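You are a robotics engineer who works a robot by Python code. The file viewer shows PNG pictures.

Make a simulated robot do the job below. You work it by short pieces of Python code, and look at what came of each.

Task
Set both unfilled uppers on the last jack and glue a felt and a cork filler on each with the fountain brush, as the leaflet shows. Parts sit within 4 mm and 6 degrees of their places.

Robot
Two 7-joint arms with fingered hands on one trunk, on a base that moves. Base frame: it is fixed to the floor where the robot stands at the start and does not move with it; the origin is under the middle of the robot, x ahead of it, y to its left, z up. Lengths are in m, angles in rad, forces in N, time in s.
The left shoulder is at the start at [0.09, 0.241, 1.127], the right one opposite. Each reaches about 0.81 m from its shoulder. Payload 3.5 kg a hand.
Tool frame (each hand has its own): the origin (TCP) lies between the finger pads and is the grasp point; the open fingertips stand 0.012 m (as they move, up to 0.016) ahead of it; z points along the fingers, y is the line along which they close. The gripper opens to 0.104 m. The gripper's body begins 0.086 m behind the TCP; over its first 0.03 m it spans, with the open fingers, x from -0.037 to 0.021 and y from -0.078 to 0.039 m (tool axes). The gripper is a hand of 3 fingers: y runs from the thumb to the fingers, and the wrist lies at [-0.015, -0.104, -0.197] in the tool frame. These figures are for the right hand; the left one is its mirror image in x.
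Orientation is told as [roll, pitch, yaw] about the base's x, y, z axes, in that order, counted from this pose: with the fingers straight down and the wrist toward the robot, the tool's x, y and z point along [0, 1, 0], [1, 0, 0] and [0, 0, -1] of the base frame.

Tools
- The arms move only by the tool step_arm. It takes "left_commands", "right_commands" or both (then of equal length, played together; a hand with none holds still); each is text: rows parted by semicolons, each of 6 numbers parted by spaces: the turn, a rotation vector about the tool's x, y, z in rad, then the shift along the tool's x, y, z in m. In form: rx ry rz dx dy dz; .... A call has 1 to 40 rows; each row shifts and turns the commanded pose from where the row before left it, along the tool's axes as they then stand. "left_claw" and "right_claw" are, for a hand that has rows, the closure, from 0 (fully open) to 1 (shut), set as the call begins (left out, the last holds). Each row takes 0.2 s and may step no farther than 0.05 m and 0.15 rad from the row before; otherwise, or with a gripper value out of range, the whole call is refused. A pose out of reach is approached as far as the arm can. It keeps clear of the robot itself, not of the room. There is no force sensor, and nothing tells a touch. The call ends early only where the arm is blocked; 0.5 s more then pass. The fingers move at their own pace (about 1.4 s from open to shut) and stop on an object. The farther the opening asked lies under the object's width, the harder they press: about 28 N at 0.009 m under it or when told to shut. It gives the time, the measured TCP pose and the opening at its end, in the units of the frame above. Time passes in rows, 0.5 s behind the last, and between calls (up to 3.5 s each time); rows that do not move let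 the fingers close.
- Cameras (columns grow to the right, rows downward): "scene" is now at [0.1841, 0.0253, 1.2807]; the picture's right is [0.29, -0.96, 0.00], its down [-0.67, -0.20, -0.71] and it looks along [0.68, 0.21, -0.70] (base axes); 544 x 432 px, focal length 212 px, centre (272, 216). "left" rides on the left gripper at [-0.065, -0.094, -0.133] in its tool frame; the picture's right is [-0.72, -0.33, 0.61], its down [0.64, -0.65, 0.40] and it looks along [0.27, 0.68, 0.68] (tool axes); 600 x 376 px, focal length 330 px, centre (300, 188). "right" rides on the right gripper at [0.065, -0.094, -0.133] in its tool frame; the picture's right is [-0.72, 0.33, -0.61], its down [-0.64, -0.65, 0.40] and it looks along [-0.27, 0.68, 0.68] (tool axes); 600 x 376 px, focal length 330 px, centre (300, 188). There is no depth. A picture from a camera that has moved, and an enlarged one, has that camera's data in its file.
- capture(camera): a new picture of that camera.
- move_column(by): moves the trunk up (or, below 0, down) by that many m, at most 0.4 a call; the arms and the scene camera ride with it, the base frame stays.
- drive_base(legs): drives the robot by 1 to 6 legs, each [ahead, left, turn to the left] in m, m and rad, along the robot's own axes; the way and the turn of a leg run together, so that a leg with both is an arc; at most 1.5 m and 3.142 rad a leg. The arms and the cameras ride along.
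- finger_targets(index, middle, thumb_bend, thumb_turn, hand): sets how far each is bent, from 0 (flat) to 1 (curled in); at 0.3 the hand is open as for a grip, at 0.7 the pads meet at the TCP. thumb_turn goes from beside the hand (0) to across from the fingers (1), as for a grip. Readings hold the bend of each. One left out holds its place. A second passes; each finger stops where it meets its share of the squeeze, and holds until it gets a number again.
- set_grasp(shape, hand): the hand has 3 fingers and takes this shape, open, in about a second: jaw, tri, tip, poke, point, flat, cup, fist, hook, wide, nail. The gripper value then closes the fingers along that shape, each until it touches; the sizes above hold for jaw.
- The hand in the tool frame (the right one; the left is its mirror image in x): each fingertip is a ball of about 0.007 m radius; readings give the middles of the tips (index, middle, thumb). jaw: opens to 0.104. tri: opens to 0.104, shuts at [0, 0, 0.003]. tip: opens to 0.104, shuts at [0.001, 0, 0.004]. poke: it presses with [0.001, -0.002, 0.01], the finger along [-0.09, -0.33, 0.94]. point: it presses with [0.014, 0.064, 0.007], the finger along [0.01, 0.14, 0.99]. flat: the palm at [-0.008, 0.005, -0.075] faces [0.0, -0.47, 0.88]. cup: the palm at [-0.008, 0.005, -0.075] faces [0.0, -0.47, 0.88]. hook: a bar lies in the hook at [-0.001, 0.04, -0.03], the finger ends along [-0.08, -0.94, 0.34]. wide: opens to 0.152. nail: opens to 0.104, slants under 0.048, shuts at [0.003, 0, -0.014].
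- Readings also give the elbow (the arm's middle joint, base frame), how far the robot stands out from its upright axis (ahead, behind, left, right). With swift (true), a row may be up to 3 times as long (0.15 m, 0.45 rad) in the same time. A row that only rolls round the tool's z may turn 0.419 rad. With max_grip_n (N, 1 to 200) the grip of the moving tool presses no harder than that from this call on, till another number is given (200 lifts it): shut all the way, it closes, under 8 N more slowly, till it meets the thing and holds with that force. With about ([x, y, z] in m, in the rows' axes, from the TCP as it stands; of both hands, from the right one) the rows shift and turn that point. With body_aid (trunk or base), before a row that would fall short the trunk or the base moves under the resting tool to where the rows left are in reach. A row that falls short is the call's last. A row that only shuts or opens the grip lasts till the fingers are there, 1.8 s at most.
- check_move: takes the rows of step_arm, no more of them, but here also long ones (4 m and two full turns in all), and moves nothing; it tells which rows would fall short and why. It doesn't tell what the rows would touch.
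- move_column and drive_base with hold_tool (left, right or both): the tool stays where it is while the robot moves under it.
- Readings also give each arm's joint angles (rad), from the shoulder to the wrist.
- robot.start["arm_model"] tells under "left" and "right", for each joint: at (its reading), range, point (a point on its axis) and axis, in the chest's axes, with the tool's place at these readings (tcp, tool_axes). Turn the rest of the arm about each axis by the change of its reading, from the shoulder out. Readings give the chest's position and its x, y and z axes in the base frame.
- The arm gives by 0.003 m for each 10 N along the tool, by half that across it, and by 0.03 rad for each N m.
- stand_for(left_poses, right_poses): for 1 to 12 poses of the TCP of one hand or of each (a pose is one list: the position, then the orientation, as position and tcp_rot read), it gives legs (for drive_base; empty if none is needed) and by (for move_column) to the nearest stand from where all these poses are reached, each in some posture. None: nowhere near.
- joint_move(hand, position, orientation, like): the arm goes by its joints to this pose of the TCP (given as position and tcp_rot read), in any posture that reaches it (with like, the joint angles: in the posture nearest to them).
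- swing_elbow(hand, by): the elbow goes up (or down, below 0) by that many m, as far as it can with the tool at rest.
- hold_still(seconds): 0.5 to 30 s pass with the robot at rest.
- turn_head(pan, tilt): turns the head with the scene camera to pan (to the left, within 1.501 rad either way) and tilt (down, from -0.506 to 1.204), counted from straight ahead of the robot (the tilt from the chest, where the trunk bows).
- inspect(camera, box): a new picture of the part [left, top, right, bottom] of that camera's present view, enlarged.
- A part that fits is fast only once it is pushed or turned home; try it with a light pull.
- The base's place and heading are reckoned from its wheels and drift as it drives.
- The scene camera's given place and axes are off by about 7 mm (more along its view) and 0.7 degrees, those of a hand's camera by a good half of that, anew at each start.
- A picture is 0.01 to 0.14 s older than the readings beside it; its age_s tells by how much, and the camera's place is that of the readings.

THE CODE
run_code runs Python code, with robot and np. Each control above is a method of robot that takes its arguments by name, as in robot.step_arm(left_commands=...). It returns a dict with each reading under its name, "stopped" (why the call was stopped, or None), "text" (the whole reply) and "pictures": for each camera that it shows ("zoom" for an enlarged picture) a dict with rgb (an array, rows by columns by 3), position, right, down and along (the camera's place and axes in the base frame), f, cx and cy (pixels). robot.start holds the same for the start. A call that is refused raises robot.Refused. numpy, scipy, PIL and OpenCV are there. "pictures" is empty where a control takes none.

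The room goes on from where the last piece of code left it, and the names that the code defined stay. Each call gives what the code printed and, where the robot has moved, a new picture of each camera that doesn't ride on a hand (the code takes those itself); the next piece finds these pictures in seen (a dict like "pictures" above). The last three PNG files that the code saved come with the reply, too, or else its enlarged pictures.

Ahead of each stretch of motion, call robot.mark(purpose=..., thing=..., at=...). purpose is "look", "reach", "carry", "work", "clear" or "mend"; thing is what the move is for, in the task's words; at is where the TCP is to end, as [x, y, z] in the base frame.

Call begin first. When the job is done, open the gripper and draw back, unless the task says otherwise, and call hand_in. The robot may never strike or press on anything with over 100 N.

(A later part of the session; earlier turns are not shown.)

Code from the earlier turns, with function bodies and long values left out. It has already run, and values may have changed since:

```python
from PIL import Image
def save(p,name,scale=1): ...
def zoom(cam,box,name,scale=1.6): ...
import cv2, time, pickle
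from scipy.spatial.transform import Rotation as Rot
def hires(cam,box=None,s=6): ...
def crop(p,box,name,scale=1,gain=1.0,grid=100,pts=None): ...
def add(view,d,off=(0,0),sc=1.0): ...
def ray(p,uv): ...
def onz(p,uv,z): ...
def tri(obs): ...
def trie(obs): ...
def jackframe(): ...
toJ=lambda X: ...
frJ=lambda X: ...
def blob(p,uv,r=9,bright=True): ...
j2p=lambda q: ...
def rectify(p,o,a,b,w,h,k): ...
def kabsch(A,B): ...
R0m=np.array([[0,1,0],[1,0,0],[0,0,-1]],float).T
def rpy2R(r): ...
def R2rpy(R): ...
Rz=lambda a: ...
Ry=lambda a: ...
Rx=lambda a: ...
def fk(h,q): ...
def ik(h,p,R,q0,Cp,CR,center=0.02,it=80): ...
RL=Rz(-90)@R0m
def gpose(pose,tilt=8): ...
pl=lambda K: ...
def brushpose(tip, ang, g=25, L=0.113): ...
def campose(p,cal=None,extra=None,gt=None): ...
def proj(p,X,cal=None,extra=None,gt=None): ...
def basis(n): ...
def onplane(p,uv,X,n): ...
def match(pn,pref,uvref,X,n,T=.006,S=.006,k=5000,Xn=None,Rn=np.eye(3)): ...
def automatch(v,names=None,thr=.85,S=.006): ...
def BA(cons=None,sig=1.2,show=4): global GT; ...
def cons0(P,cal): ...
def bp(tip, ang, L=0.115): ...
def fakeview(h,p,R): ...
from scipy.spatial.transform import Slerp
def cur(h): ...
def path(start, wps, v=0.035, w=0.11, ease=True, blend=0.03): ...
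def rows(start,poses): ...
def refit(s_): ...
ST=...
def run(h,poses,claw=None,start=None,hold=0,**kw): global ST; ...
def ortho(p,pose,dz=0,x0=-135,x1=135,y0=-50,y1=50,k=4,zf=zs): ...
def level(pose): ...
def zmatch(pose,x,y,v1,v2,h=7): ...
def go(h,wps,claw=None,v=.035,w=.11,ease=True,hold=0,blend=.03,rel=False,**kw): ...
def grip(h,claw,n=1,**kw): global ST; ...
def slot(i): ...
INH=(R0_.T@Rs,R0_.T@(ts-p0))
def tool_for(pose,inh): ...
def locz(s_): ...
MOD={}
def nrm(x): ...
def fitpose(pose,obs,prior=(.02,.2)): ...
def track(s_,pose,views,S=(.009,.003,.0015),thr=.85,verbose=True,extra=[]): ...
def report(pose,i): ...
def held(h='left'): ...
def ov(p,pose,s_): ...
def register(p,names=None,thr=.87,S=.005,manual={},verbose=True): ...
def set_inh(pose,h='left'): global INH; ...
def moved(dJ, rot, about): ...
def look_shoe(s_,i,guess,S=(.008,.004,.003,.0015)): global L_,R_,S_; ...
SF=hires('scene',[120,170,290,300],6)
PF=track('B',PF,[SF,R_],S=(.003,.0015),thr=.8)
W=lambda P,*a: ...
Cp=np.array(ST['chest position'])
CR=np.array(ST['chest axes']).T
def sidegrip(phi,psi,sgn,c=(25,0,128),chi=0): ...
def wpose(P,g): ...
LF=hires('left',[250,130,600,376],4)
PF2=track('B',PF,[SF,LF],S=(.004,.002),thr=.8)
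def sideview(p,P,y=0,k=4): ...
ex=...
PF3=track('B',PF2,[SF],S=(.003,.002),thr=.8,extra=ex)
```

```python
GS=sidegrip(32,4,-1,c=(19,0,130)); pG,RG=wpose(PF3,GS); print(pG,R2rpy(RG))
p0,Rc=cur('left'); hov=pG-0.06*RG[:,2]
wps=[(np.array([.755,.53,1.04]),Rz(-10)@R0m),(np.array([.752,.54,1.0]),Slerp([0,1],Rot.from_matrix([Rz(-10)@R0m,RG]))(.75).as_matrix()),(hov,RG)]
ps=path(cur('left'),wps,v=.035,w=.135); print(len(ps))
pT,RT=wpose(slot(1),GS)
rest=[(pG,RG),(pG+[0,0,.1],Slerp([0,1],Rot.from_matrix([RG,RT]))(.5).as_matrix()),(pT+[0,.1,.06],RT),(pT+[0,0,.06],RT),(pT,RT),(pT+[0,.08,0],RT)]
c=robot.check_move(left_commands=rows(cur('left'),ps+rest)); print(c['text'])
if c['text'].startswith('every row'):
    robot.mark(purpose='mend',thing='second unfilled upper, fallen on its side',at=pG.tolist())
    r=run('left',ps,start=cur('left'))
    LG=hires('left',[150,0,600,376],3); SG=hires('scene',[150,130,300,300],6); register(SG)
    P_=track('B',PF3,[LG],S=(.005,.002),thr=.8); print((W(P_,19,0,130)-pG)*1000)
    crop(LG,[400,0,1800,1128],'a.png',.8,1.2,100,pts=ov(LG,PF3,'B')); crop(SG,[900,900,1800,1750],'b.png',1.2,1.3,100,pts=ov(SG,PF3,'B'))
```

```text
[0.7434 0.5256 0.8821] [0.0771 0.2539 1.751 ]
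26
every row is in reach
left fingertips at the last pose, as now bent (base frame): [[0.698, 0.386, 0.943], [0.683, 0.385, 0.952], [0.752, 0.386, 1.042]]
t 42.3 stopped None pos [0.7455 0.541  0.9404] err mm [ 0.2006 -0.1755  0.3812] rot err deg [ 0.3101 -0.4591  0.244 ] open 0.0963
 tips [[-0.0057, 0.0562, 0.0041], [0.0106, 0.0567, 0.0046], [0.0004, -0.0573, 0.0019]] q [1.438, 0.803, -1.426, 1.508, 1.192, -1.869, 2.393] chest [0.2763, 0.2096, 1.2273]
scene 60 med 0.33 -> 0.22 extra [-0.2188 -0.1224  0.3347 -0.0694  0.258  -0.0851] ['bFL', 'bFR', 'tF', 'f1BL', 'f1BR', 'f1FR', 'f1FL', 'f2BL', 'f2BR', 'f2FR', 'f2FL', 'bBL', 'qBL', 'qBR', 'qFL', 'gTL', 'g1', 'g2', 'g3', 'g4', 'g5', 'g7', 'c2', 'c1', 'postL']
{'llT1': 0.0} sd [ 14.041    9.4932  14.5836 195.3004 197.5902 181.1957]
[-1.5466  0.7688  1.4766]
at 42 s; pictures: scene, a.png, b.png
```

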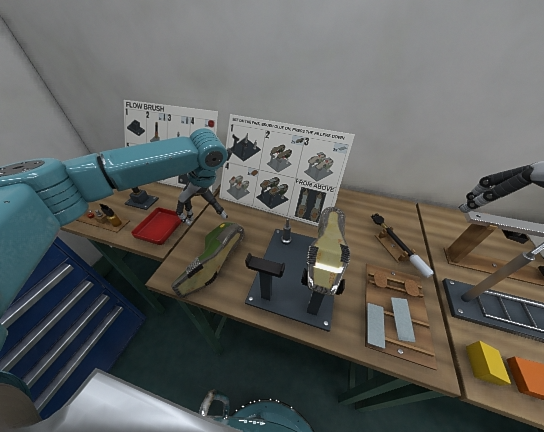

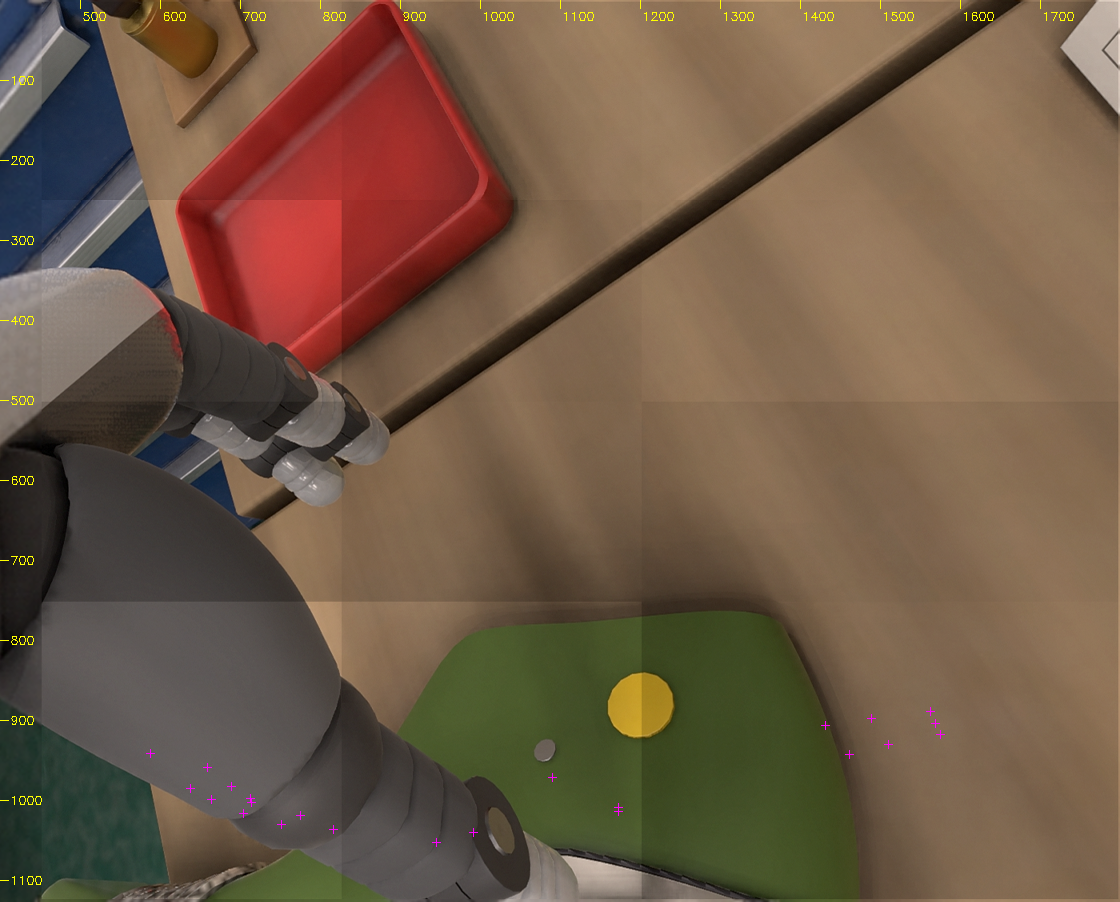

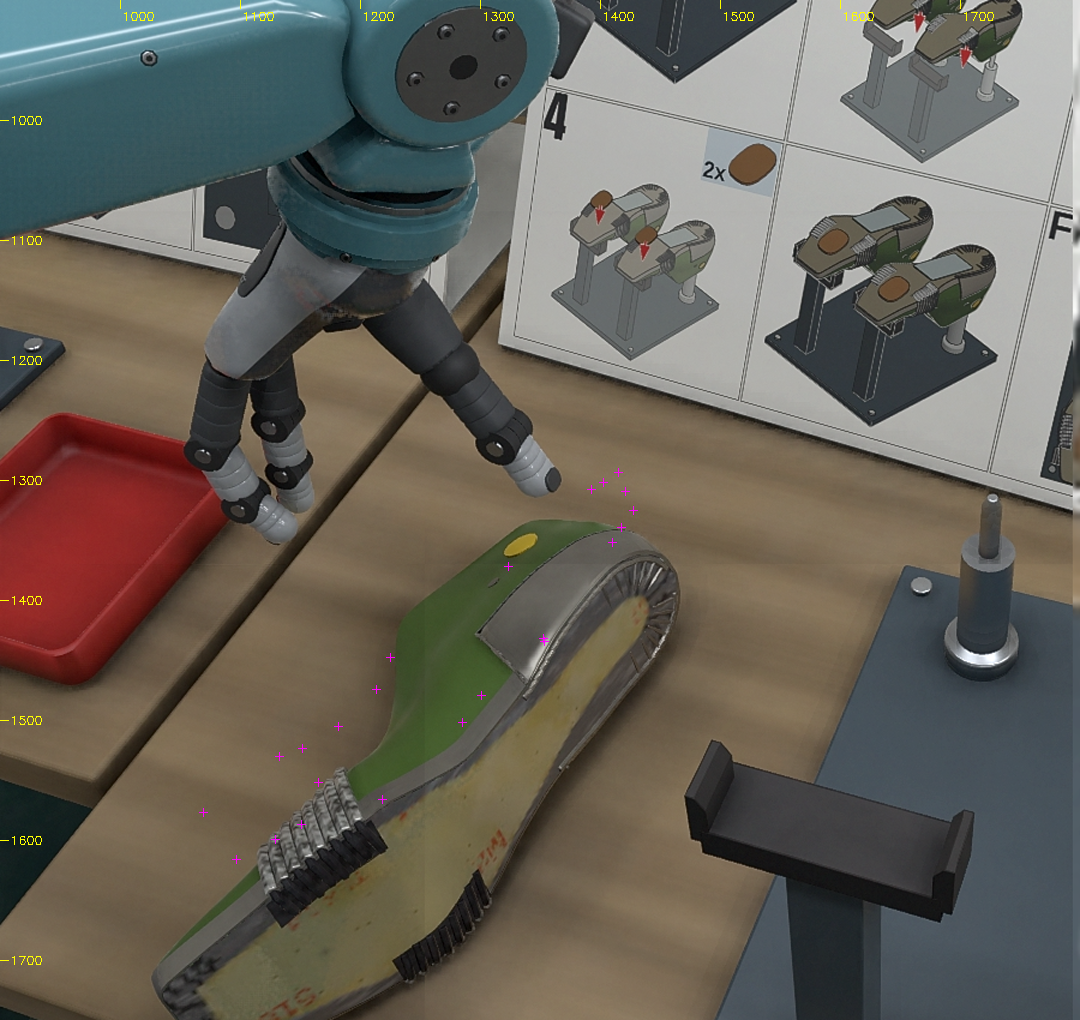

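```python
SG=hires('scene',[150,130,300,320],6); register(SG)
man=dict(lT1=(386,849),lT2=(283,926),rT1=(476,872),rT2=(395,960),wL=(525,697),wR=(560,768))
ob=[(SG,MOD['B'][k],np.array([900+u/1.2,900+v/1.2])) for k,(u,v) in man.items()]
PG,e,sd=fitpose((PF3[0],PF3[1]+[-.05,-.01,0]),ob,prior=(.05,.2)); print(e)
PG=track('B',PG,[SG],S=(.003,.002),thr=.8); print(np.degrees(Rot.from_matrix(PG[0]).as_euler('xyz')),W(PG,30,0,140))
for nme,a in dict(coneFR=(36,-12,62),coneBR=(112,-12,62),heelR=(90,-32,130),ballR=(-45,-40,160),toe=(-127,0,155),crest=(2,0,102),sole=(36,0,159)).items(): print(nme,W(PG,*a))
for p,R in ps[::2]: print(p,np.degrees(R2rpy(R)).round(),p+R@[0,.057,.004],p+R@[0,-.057,.004])
import os; print(sorted(os.listdir('.'),key=os.path.getmtime)[-5:],[f for f in os.listdir('.') if 'scene' in f][-12:])
crop(SG,[900,1200,1600,1900],'b.png',1.5,1.3,100,pts=ov(SG,PG,'B'))
```

```text
scene 60 med 0.32 -> 0.24 extra [-0.1623  0.0318  0.3135  0.1156  0.1809 -0.1395] ['bFL', 'bFR', 'tF', 'f1BL', 'f1BR', 'f1FR', 'f1FL', 'f2BL', 'f2BR', 'f2FR', 'f2FL', 'bBL', 'qBL', 'qBR', 'qFL', 'gTL', 'g1', 'g2', 'g3', 'g4', 'g5', 'g7', 'c2', 'c1', 'postL']
[1.1193 1.6125 2.3325 2.585  1.4196 1.843 ]
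{'srT1': 1.6, 'srT2': 0.6, 'slT1': 0.7, 'slT2': 0.6, 'sdot': 1.3, 'st0': 3.0, 'st1': 1.6, 'st2': 1.2, 'st3': 0.2, 'st4': 2.3, 'st5': 2.1, 'st6': 0.9, 'st8': 1.0, 'st9': 1.3, 'st10': 1.5, 'st13': 0.8, 'st14': 1.3} sd [ 0.7463  0.7691  1.5182 10.7221  6.4785  4.267 ]
[ 73.6885  -1.3832 -21.8643] [0.6912 0.4768 0.8838]
coneFR [0.7241 0.5406 0.8505]
coneBR [0.7946 0.5123 0.8523]
heelR [0.7478 0.4547 0.8517]
ballR [0.611  0.4762 0.8492]
toe [0.54   0.5219 0.8842]
crest [0.679  0.521  0.8724]
sole [0.6898 0.4577 0.8892]
[0.7618 0.5307 1.0582] [ -0.  -0. -87.] [0.7648 0.4737 1.0545] [0.7588 0.5876 1.0539]
[0.7604 0.5305 1.0545] [ -0.  -0. -72.] [0.7785 0.4764 1.0508] [0.7424 0.5846 1.0503]
[0.7591 0.5304 1.0509] [ -0.  -0. -56.] [0.7908 0.483  1.0471] [0.7273 0.5777 1.0468]
[0.7577 0.5303 1.0473] [ -0.  -0. -41.] [0.8009 0.493  1.0434] [0.7145 0.5675 1.0432]
[0.7564 0.5301 1.0436] [ -0.  -0. -25.] [0.8079 0.5057 1.0397] [0.7049 0.5546 1.0396]
[0.7551 0.5302 1.0395] [ -0.   0. -10.] [0.8112 0.5204 1.0355] [0.699  0.5401 1.0355]
[0.7544 0.5319 1.0326] [-1.  2.  5.] [0.811  0.5369 1.0264] [0.6976 0.5266 1.0307]
[0.7539 0.5337 1.0251] [-2.  5. 20.] [0.8069 0.5532 1.0167] [0.7004 0.5137 1.0256]
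[0.7533 0.5356 1.0177] [-2.  7. 36.] [0.799  0.5681 1.0068] [0.707  0.5023 1.0206]
[0.7528 0.5374 1.0103] [-1.  9. 51.] [0.788  0.5805 0.997 ] [0.7169 0.4933 1.0156]
[0.7522 0.5393 1.0026] [-0. 11. 66.] [0.7744 0.5897 0.9874] [0.7294 0.4874 1.0101]
[0.7497 0.5404 0.9793] [ 2. 13. 82.] [0.7573 0.5944 0.9624] [0.7416 0.4846 0.9884]
[0.746  0.5411 0.9459] [ 4. 14. 98.] [0.7385 0.5948 0.9278] [0.7531 0.4853 0.9562]
['.new', '.shown', '.mark', 'pics', '.link'] []
at 42 s; pictures: b.png
```

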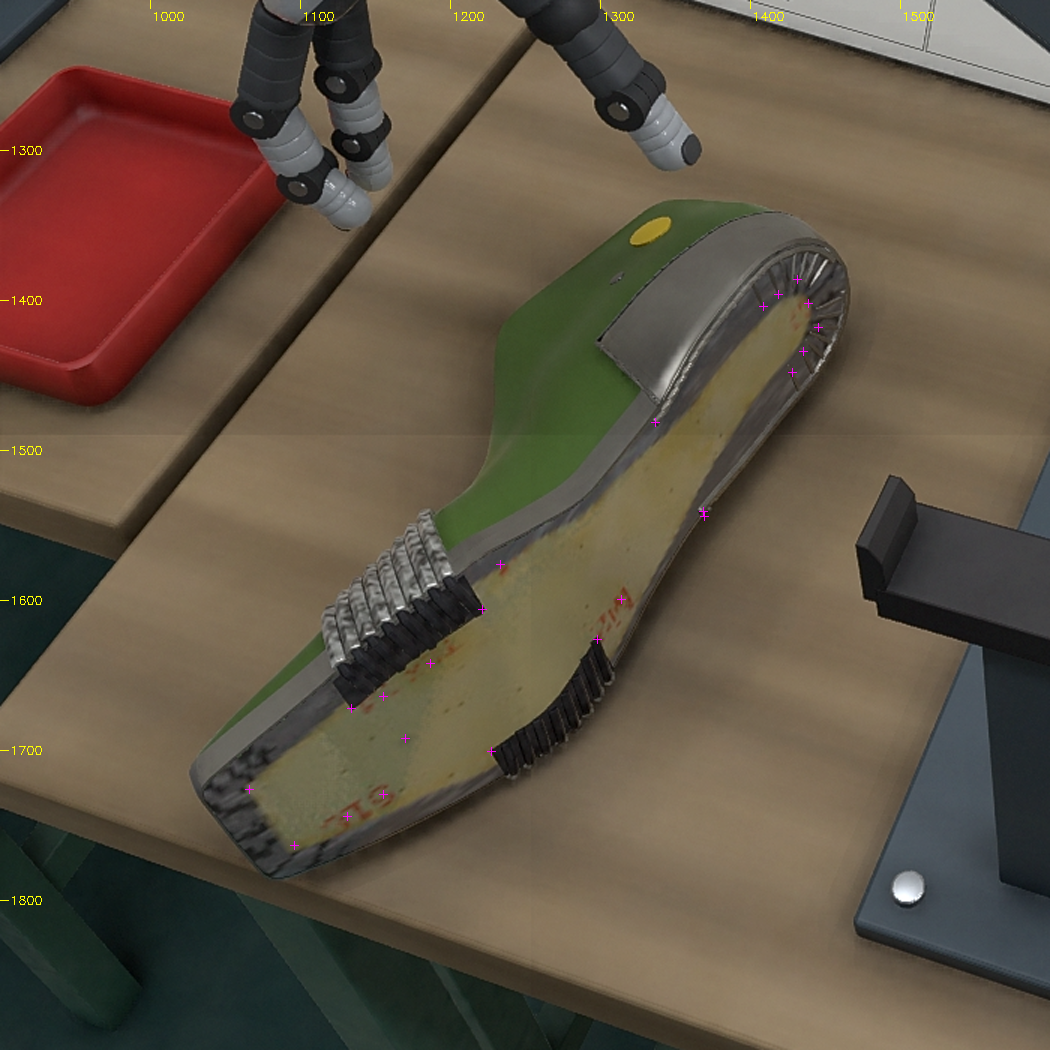

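```python
fs=sorted(os.listdir('pics'),key=lambda f:os.path.getmtime('pics/'+f)); sc=[f for f in fs if 'scene' in f]; print(len(fs),sc[-14:])
ims=[]
for f in sc[-12:]:
    im=Image.open('pics/'+f); print(f,im.size,{k:str(v)[:200] for k,v in im.info.items()})
    a=np.array(im.convert('RGB'))[195:305,160:260]; a=cv2.resize(np.clip(a*1.4,0,255).astype(np.uint8),None,fx=3,fy=3,interpolation=cv2.INTER_CUBIC); cv2.putText(a,f,(3,15),0,.5,(255,255,0),1); ims.append(a)
Image.fromarray(np.vstack([np.hstack(ims[i:i+4]) for i in(0,4,8)])).save('a.png')
```

```text
1066 ['222_scene.png', '507_scene.png', '222_scene.json', '253_scene.png', '171_scene.json', '470_scene.json', '547_scene.png', '547_scene.json', '523_scene.json', '404_scene.json', '338_scene.png', '408_scene.png', '181_scene.json', '001_scene.json']
Traceback (most recent call last):
  File "code46", line 4, in <module>
    im=Image.open('pics/'+f); print(f,im.size,{k:str(v)[:200] for k,v in im.info.items()})
PIL.UnidentifiedImageError: cannot identify image file 'pics/222_scene.json'
at 42 s; pictures: none, as the robot has not moved
```

```python
sc=sorted([f for f in os.listdir('pics') if f.endswith('scene.png')],key=lambda f:int(f.split('_')[0])); print(sc[-12:])
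ims=[]
for f in sc[-12:]:
    im=Image.open('pics/'+f); print(f,open('pics/'+f[:-3]+'json').read()[:300])
    a=np.array(im.convert('RGB'))[195:305,160:260]; a=cv2.resize(np.clip(a*1.4,0,255).astype(np.uint8),None,fx=3,fy=3,interpolation=cv2.INTER_CUBIC); cv2.putText(a,f,(3,15),0,.5,(255,255,0),1); ims.append(a)
Image.fromarray(np.vstack([np.hstack(ims[i:i+4]) for i in(0,4,8)])).save('a.png')
```

```text
['404_scene.png', '408_scene.png', '444_scene.png', '447_scene.png', '467_scene.png', '470_scene.png', '506_scene.png', '507_scene.png', '523_scene.png', '539_scene.png', '546_scene.png', '547_scene.png']
404_scene.png {"position": [0.3824, 0.2342, 1.3783], "right": [0.2887, -0.9574, -0.0001], "down": [-0.6747, -0.2034, -0.7095], "along": [0.6793, 0.2049, -0.7047], "f": 211.8, "cx": 272.0, "cy": 216.0, "age_s": 0.049}
408_scene.png {"position": [0.3814, 0.2344, 1.3806], "right": [0.2887, -0.9574, 0.0001], "down": [-0.6746, -0.2035, -0.7096], "along": [0.6794, 0.2048, -0.7046], "f": 211.8, "cx": 272.0, "cy": 216.0, "age_s": 0.04}
444_scene.png {"position": [0.3814, 0.2344, 1.3806], "right": [0.2887, -0.9574, 0.0001], "down": [-0.6746, -0.2035, -0.7096], "along": [0.6794, 0.2048, -0.7046], "f": 211.8, "cx": 272.0, "cy": 216.0, "age_s": 0.04}
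447_scene.png {"position": [0.3815, 0.2342, 1.3806], "right": [0.2887, -0.9574, -0.0001], "down": [-0.6747, -0.2033, -0.7095], "along": [0.6793, 0.2049, -0.7047], "f": 211.8, "cx": 272.0, "cy": 216.0, "age_s": 0.037}
467_scene.png {"position": [0.3815, 0.2342, 1.3806], "right": [0.2887, -0.9574, -0.0001], "down": [-0.6747, -0.2033, -0.7095], "along": [0.6793, 0.2049, -0.7047], "f": 211.8, "cx": 272.0, "cy": 216.0, "age_s": 0.037}
470_scene.png {"position": [0.3814, 0.2344, 1.3809], "right": [0.2888, -0.9574, 0.0], "down": [-0.6747, -0.2035, -0.7095], "along": [0.6793, 0.2049, -0.7047], "f": 211.8, "cx": 272.0, "cy": 216.0, "age_s": 0.035}
506_scene.png {"position": [0.3814, 0.2344, 1.3809], "right": [0.2888, -0.9574, 0.0], "down": [-0.6747, -0.2035, -0.7095], "along": [0.6793, 0.2049, -0.7047], "f": 211.8, "cx": 272.0, "cy": 216.0, "age_s": 0.035}
507_scene.png {"position": [0.3814, 0.2344, 1.3809], "right": [0.2888, -0.9574, 0.0], "down": [-0.6747, -0.2035, -0.7095], "along": [0.6793, 0.2049, -0.7047], "f": 211.8, "cx": 272.0, "cy": 216.0, "age_s": 0.035}
523_scene.png {"position": [0.3817, 0.2343, 1.3799], "right": [0.2887, -0.9574, 0.0], "down": [-0.6747, -0.2034, -0.7095], "along": [0.6793, 0.2048, -0.7047], "f": 211.8, "cx": 272.0, "cy": 216.0, "age_s": 0.044}
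539_scene.png {"position": [0.3819, 0.2344, 1.3795], "right": [0.2887, -0.9574, 0.0], "down": [-0.6747, -0.2035, -0.7095], "along": [0.6793, 0.2048, -0.7047], "f": 211.8, "cx": 272.0, "cy": 216.0, "age_s": 0.037}
546_scene.png {"position": [0.3819, 0.2344, 1.3795], "right": [0.2887, -0.9574, 0.0], "down": [-0.6747, -0.2035, -0.7095], "along": [0.6793, 0.2048, -0.7047], "f": 211.8, "cx": 272.0, "cy": 216.0, "age_s": 0.037}
547_scene.png {"position": [0.3819, 0.2344, 1.3795], "right": [0.2887, -0.9574, 0.0], "down": [-0.6747, -0.2035, -0.7095], "along": [0.6793, 0.2048, -0.7047], "f": 211.8, "cx": 272.0, "cy": 216.0, "age_s": 0.037}
at 42 s; pictures: a.png
```

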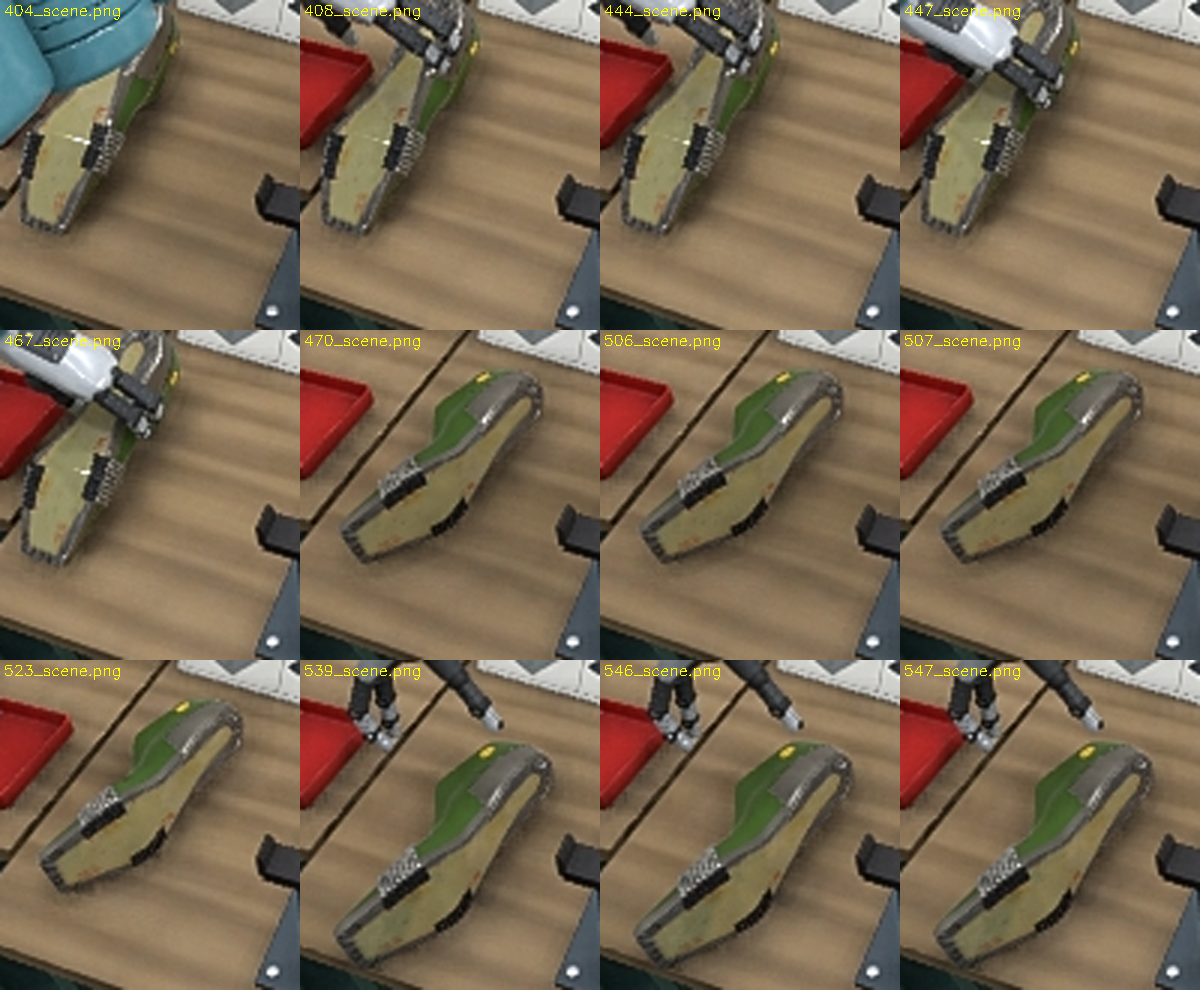

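```python
dR=PF[0].T@PF3[0]; dt=PF[0].T@(PF3[1]-PF[1]); PGc=(PG[0]@dR,PG[1]+PG[0]@dt)
for nme,a in dict(coneFR=(36,-12,62),coneBR=(112,-12,62),heelR=(90,-32,130),ballR=(-45,-40,160)).items(): print(nme,W(PGc,*a))
def triM(obs):
    A=np.zeros((3,3));b=np.zeros(3)
    for p,P,uv in obs:
        o,d=ray(p,uv); o=P[0].T@(o-P[1]); d=P[0].T@d; M=np.eye(3)-np.outer(d,d); A+=M;b+=M@o
    X=np.linalg.solve(A,b); return X,[round(float(np.linalg.norm(proj(p,P[0]@X+P[1])-uv)),1) for p,P,uv in obs]
plug=triM([(SF,PF3,(950+752/2,1180+171/2)),(LG,PGc,(400+641/.8,705/.8)),(SG,PGc,(900+650/1.5,1200+231/1.5))]); print(plug)
riv=triM([(SF,PF3,(950+709/2,1180+224/2)),(LF,PF3,(1000+514/.9,500+807/.9)),(LG,PGc,(400+544/.8,750/.8))]); print(riv)
pG,RG=wpose(PGc,GS); print(pG)
robot.mark(purpose='mend',thing='second unfilled upper, fallen on its side',at=pG.tolist())
hov=pG-0.05*RG[:,2]
r=go('left',[(hov+[0.01,0.005,.02],RG),(hov,RG)],v=.035)
LG2=hires('left',[150,0,600,376],3); SG2=hires('scene',[150,130,300,320],6); register(SG2)
P_=track('B',PG,[SG2],S=(.005,.002),thr=.8); print((W(P_,19,0,130)-W(PG,19,0,130))*1000)
crop(LG2,[400,0,1800,1128],'a.png',.8,1.2,100,pts=ov(LG2,PGc,'B')+[proj(LG2,PGc[0]@m[0]+PGc[1]) for m in(plug,riv)]); crop(SG2,[900,1000,1800,1850],'b.png',1.2,1.3,100,pts=ov(SG2,PGc,'B'))
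```

```text
coneFR [0.7218 0.5397 0.8514]
coneBR [0.7925 0.5118 0.8523]
heelR [0.7461 0.454  0.8524]
ballR [0.6091 0.4746 0.8516]
(array([0.0895, 0.026 , 0.0872]), [0.2, 2.3, 0.7])
(array([0.0664, 0.0267, 0.0973]), [1.0, 5.6, 4.2])
[0.683  0.4887 0.8821]
t 43.5 stopped None pos [0.6838 0.5019 0.9302] err mm [-0.466   0.2621 -0.2038] rot err deg [0.0357 0.3306 0.0425] open 0.0963
 tips [[-0.0057, 0.0562, 0.0041], [0.0106, 0.0567, 0.0046], [0.0004, -0.0573, 0.0019]] q [1.438, 0.859, -1.506, 1.799, 1.285, -1.878, 2.669] chest [0.2762, 0.2096, 1.228]
scene 60 med 0.25 -> 0.23 extra [-0.1315  0.036   0.4375  0.085   0.1318 -0.0841] ['bFL', 'bFR', 'tF', 'f1BL', 'f1BR', 'f1FR', 'f1FL', 'f2BL', 'f2BR', 'f2FR', 'f2FL', 'bBL', 'qBL', 'qBR', 'qFL', 'gTL', 'g1', 'g2', 'g3', 'g4', 'g5', 'g7', 'c2', 'c1', 'postL']
{'srT1': 2.1, 'srT2': 0.7, 'slT1': 1.3, 'slT2': 0.8, 'sdot': 1.2, 'st0': 3.0, 'st1': 2.3, 'st2': 1.2, 'st3': 0.2, 'st4': 2.7, 'st5': 2.2, 'st6': 1.4, 'st8': 2.0, 'st9': 1.1, 'st10': 0.2, 'st11': 2.0, 'st13': 2.2, 'st14': 2.3} sd [ 0.7602  0.8084  1.5507 11.7525  6.761   4.5298]
[ 0.5886  0.5629 -2.0148]
at 44 s; pictures: scene, a.png, b.png
```

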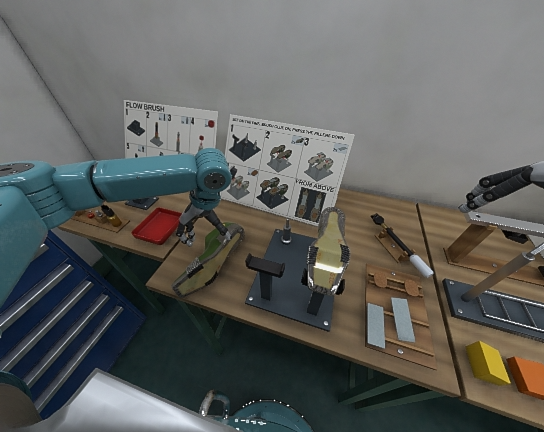

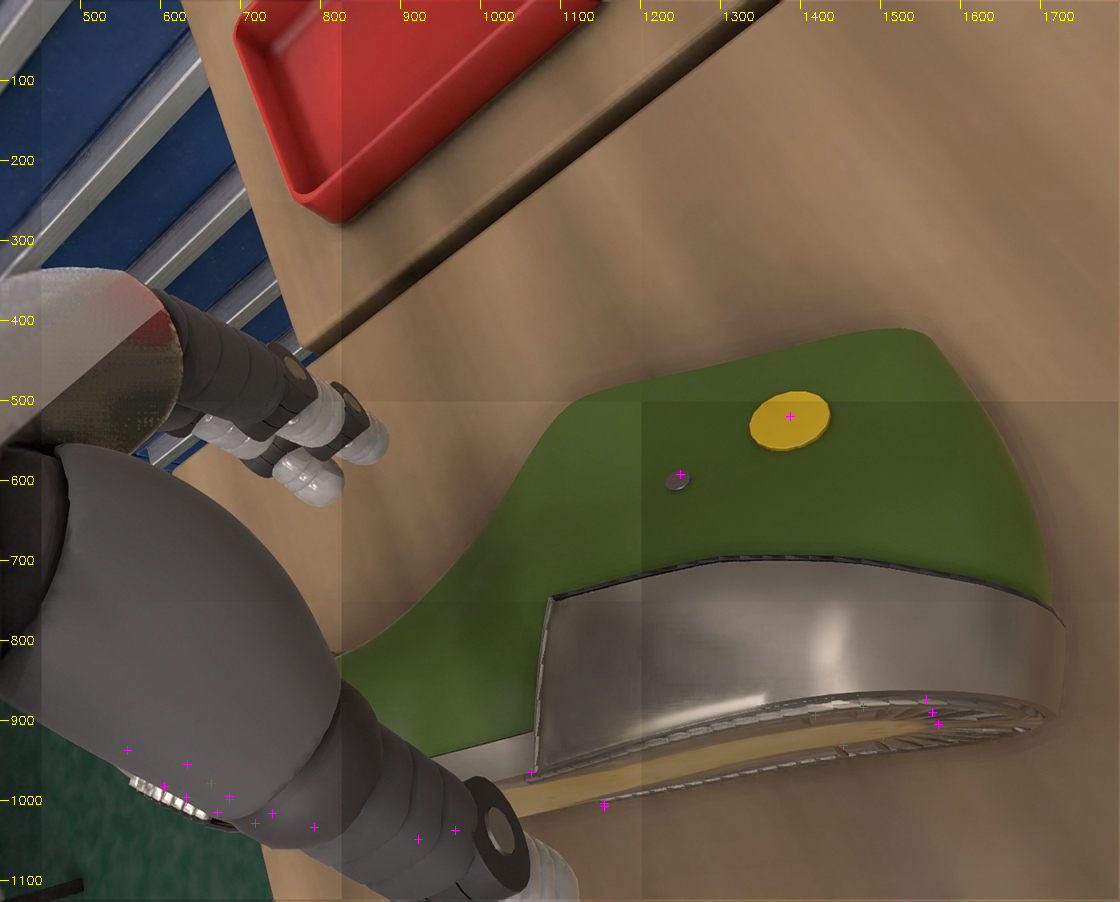

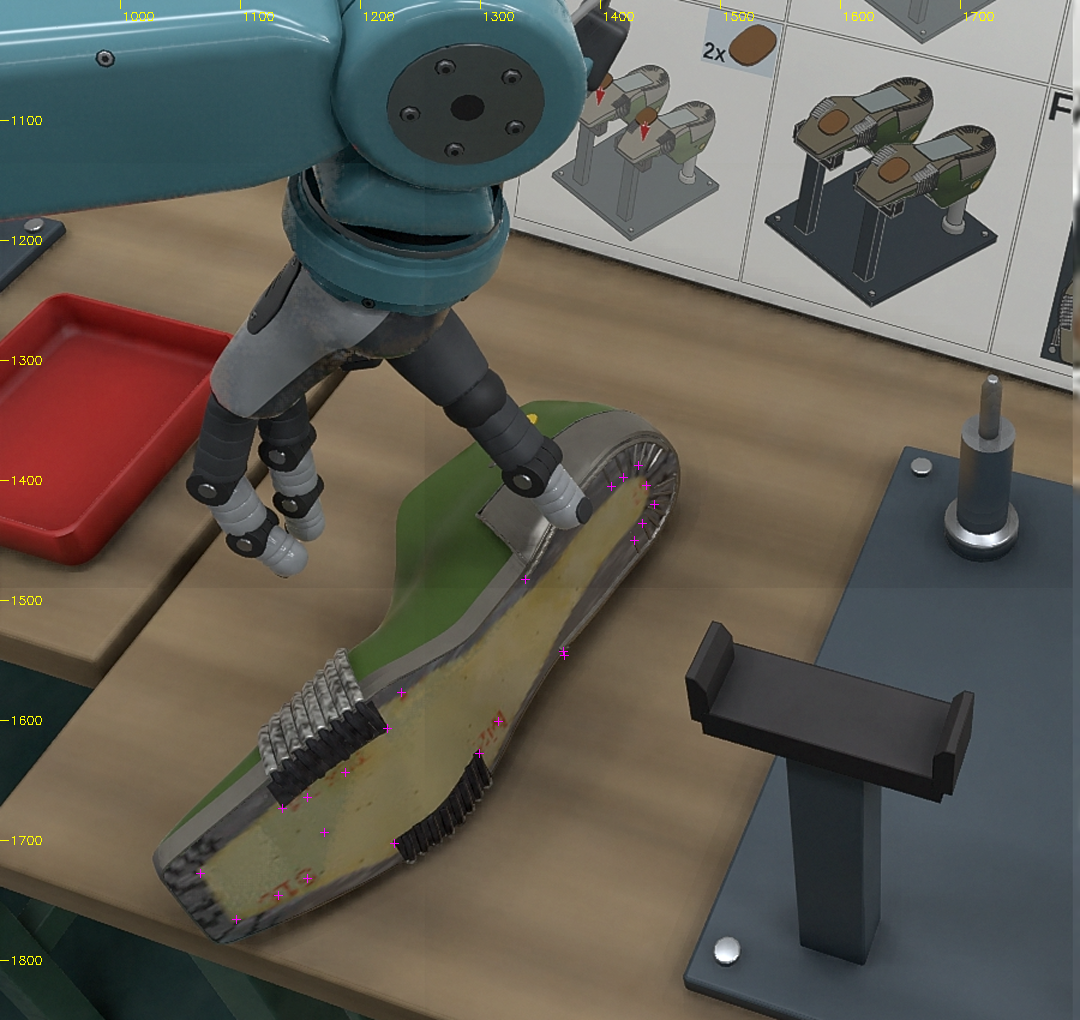

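```python
r=go('left',[(pG,RG)],v=.022)
if not r['stopped'] and np.linalg.norm(cur('left')[0]-pG)<.003:
    r=grip('left',1.0)
LG3=hires('left',[150,0,600,376],3); SG3=hires('scene',[150,130,300,320],6); register(SG3)
P_=track('B',PGc,[SG3],S=(.005,.002),thr=.8); print((W(P_,19,0,130)-W(PGc,19,0,130))*1000,np.degrees(Rot.from_matrix(PGc[0].T@P_[0]).as_rotvec()))
p,R=cur('left'); print('tips in shoe frame',[(PGc[0].T@(p+R@np.array(t)-PGc[1])*1000).round(1) for t in ST['left_fingertips']])
crop(LG3,[400,0,1800,1128],'a.png',.8,1.2,100,pts=ov(LG3,PGc,'B')+[proj(LG3,PGc[0]@m[0]+PGc[1]) for m in(plug,riv)]); crop(SG3,[950,1150,1650,1850],'b.png',1.5,1.3,100,pts=ov(SG3,PGc,'B'))
```

```text
t 44.7 stopped None pos [0.6833 0.4868 0.8836] err mm [ 0.2915 -1.8616  1.4667] rot err deg [-0.3362 -0.1407 -0.1437] open 0.0963
 tips [[-0.0057, 0.0562, 0.0041], [0.0106, 0.0567, 0.0046], [0.0004, -0.0573, 0.0019]] q [1.349, 0.806, -1.534, 1.754, 1.208, -1.794, 2.698] chest [0.2761, 0.2096, 1.228]
t 47.1 None pos [0.6833, 0.4864, 0.8838] [0.075, 0.26, 1.768] open 0.0642 tips [[-0.0066, 0.0435, 0.0043], [0.011, 0.0381, 0.0041], [-0.0004, -0.0361, 0.0029]] [0.42, 0.46, 0.47, 1.0]
scene 59 med 0.27 -> 0.24 extra [-0.1468  0.126   0.3947  0.3248  0.1452 -0.125 ] ['bFL', 'bFR', 'tF', 'f1BL', 'f1BR', 'f1FR', 'f1FL', 'f2BL', 'f2BR', 'f2FR', 'f2FL', 'bBL', 'qBL', 'qBR', 'qFL', 'gTL', 'g1', 'g2', 'g3', 'g4', 'g5', 'g7', 'c2', 'c1', 'postL']
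{'srT1': 1.8, 'srT2': 0.7, 'slT1': 0.6, 'slT2': 0.8, 'sdot': 1.1, 'st0': 3.2, 'st1': 1.8, 'st2': 1.1, 'st3': 0.4, 'st4': 2.6, 'st5': 2.0, 'st6': 1.0, 'st8': 2.2, 'st9': 0.4, 'st10': 0.4, 'st11': 2.2, 'st13': 1.7, 'st14': 2.0} sd [ 0.7661  0.7742  1.5565 10.5377  6.5572  4.1944]
[ 1.8662  0.2885 -2.0626] [-0.2595 -0.2005  0.7509]
tips in shoe frame [array([ 3.1, -3.1, 91.8]), array([ -9. ,  -4.1, 105.7]), array([ 39.7,  -1.6, 162.8])]
at 47 s; pictures: scene, a.png, b.png
```

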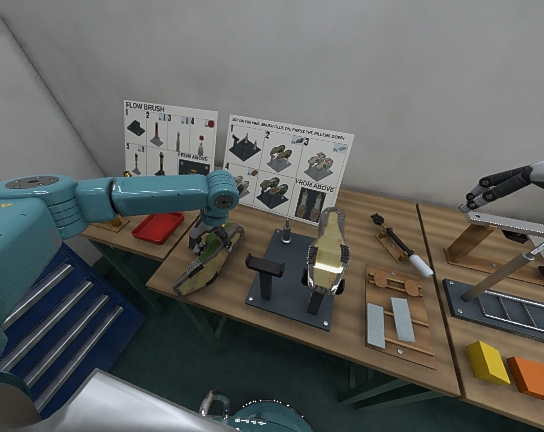

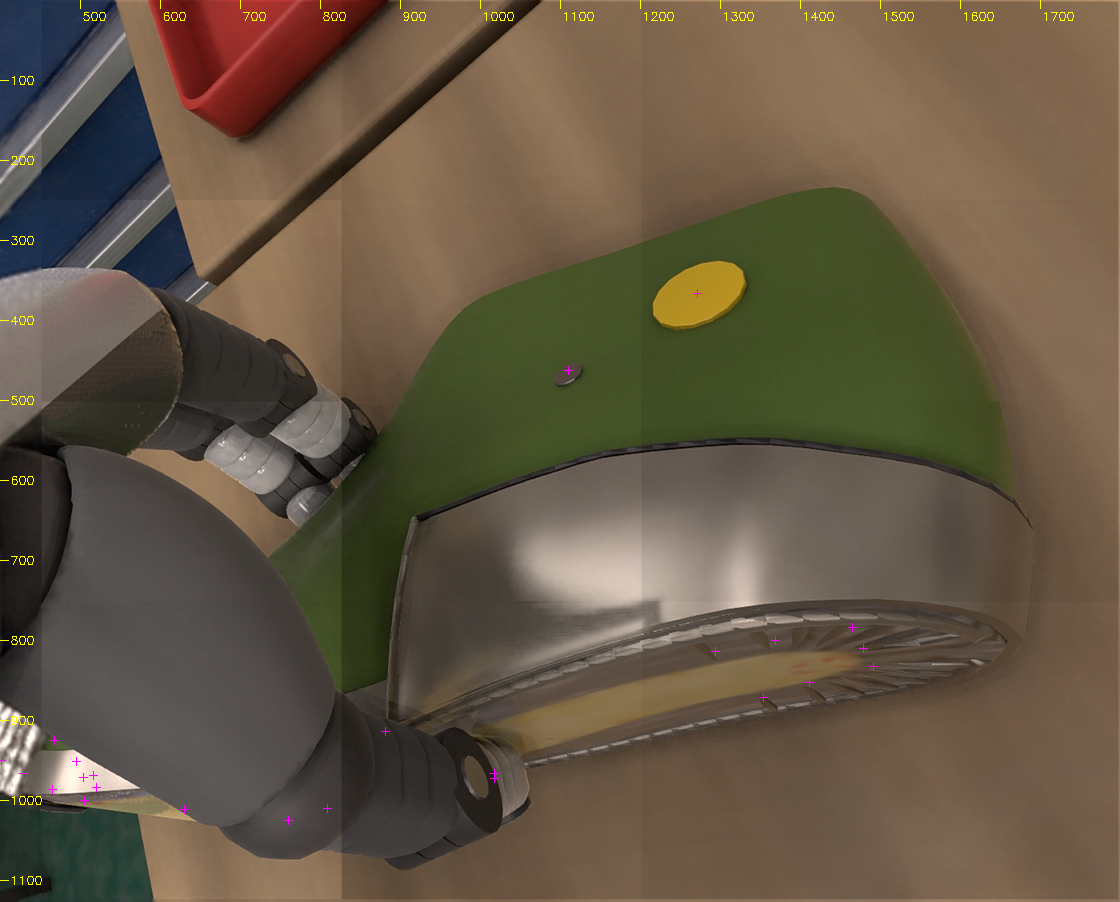

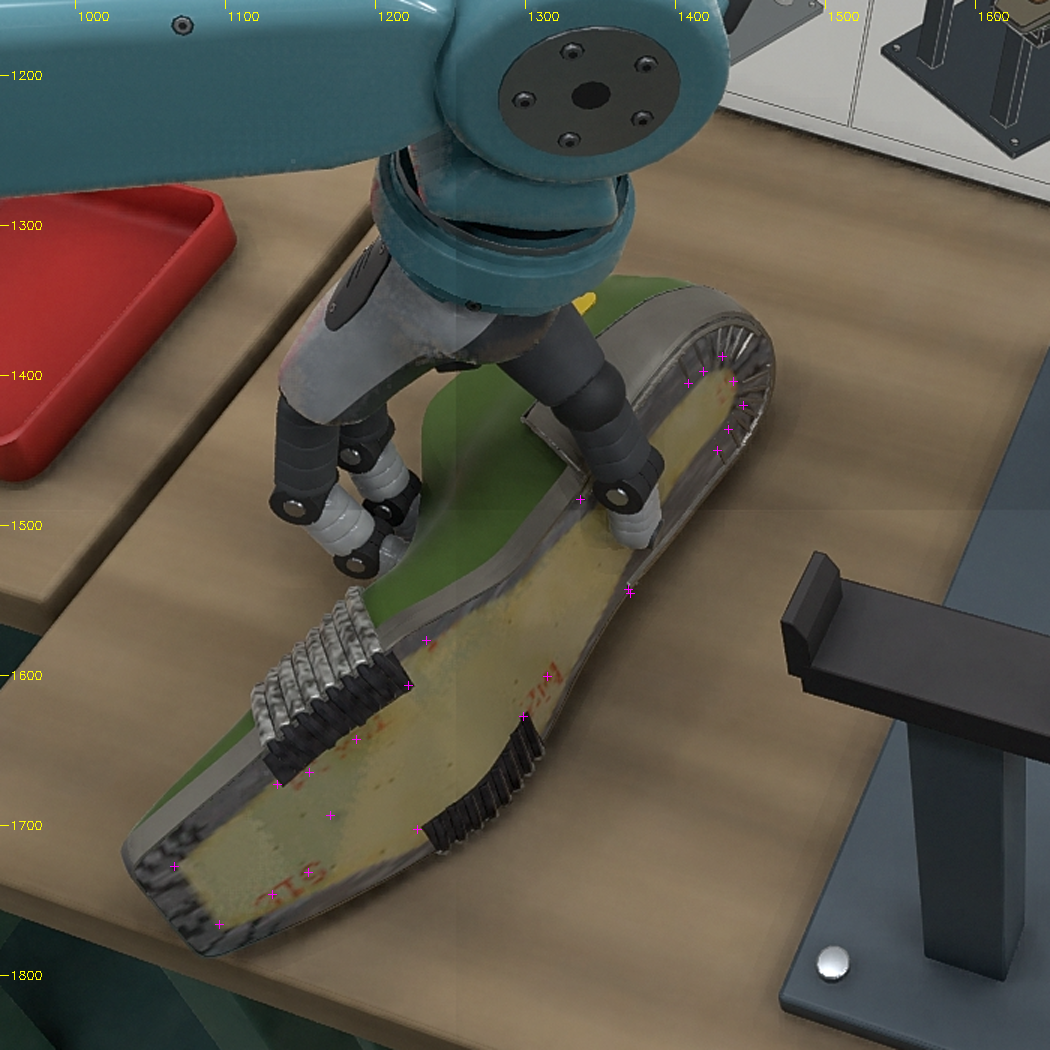

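```python
set_inh(PGc); INH0=INH
p,R=cur('left'); pT,RT=tool_for(slot(1),INH)
robot.mark(purpose='mend',thing='second unfilled upper',at=pT.tolist())
r=run('left',[(p+[0,0,z],R) for z in(.004,.011,.02)],start=(p,R))
MOD['B']['plug']=plug[0]; 
def findplug(p):
    im=p['rgb'].astype(int); m=((im[...,0]>110)&(im[...,0]>im[...,2]*2.4)&(im[...,1]>im[...,2]*1.8)&(im[...,0]>im[...,1]*1.1)).astype(np.uint8)
    return m
LG4=hires('left',[150,0,600,376],3); SG4=hires('scene',[150,130,300,320],6); register(SG4)
del MOD['B']['plug']
H_=held(); P_=track('B',H_,[SG4],S=(.008,.004,.002),thr=.8); print((W(P_,19,0,130)-W(H_,19,0,130))*1000,np.degrees(Rot.from_matrix(H_[0].T@P_[0]).as_rotvec()))
crop(LG4,[400,0,1800,1128],'a.png',.8,1.2,100,pts=ov(LG4,H_,'B')+[proj(LG4,H_[0]@m[0]+H_[1]) for m in(plug,riv)]); crop(SG4,[950,1150,1650,1850],'b.png',1.5,1.3,100,pts=ov(SG4,H_,'B'))
```

```text
t 48.1 stopped None pos [0.6838 0.488  0.9027] err mm [ 0.5  1.6 -1.1] rot err deg [0. 0. 0.] open 0.0565
 tips [[-0.0061, 0.0417, 0.0047], [0.0113, 0.0365, 0.0035], [0.0003, -0.0343, 0.0028]] q [1.375, 0.82, -1.51, 1.78, 1.234, -1.834, 2.697] chest [0.2764, 0.2098, 1.228]
scene 58 med 0.29 -> 0.28 extra [-0.1339  0.028   0.2048  0.1658  0.0356 -0.0728] ['bFL', 'bFR', 'tF', 'f1BL', 'f1BR', 'f1FR', 'f1FL', 'f2BL', 'f2BR', 'f2FR', 'bBL', 'qBL', 'qBR', 'qFL', 'gTL', 'g1', 'g2', 'g3', 'g4', 'g5', 'g7', 'c2', 'c1', 'postL']
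{'srT1': 1.8, 'srT2': 0.8, 'slT1': 0.4, 'slT2': 0.7, 'sdot': 1.5, 'st0': 3.2, 'st1': 1.8, 'st2': 1.2, 'st3': 0.5, 'st4': 2.5, 'st5': 2.2, 'st6': 1.3, 'st8': 2.2, 'st9': 0.4, 'st10': 0.3, 'st11': 2.4, 'st13': 3.5, 'st14': 2.1} sd [ 0.8205  0.842   1.6042 10.4985  6.8408  4.3898]
[ 2.3801  0.893  -2.5827] [-0.8623  0.1812 -0.2816]
at 48 s; pictures: scene, a.png, b.png
```

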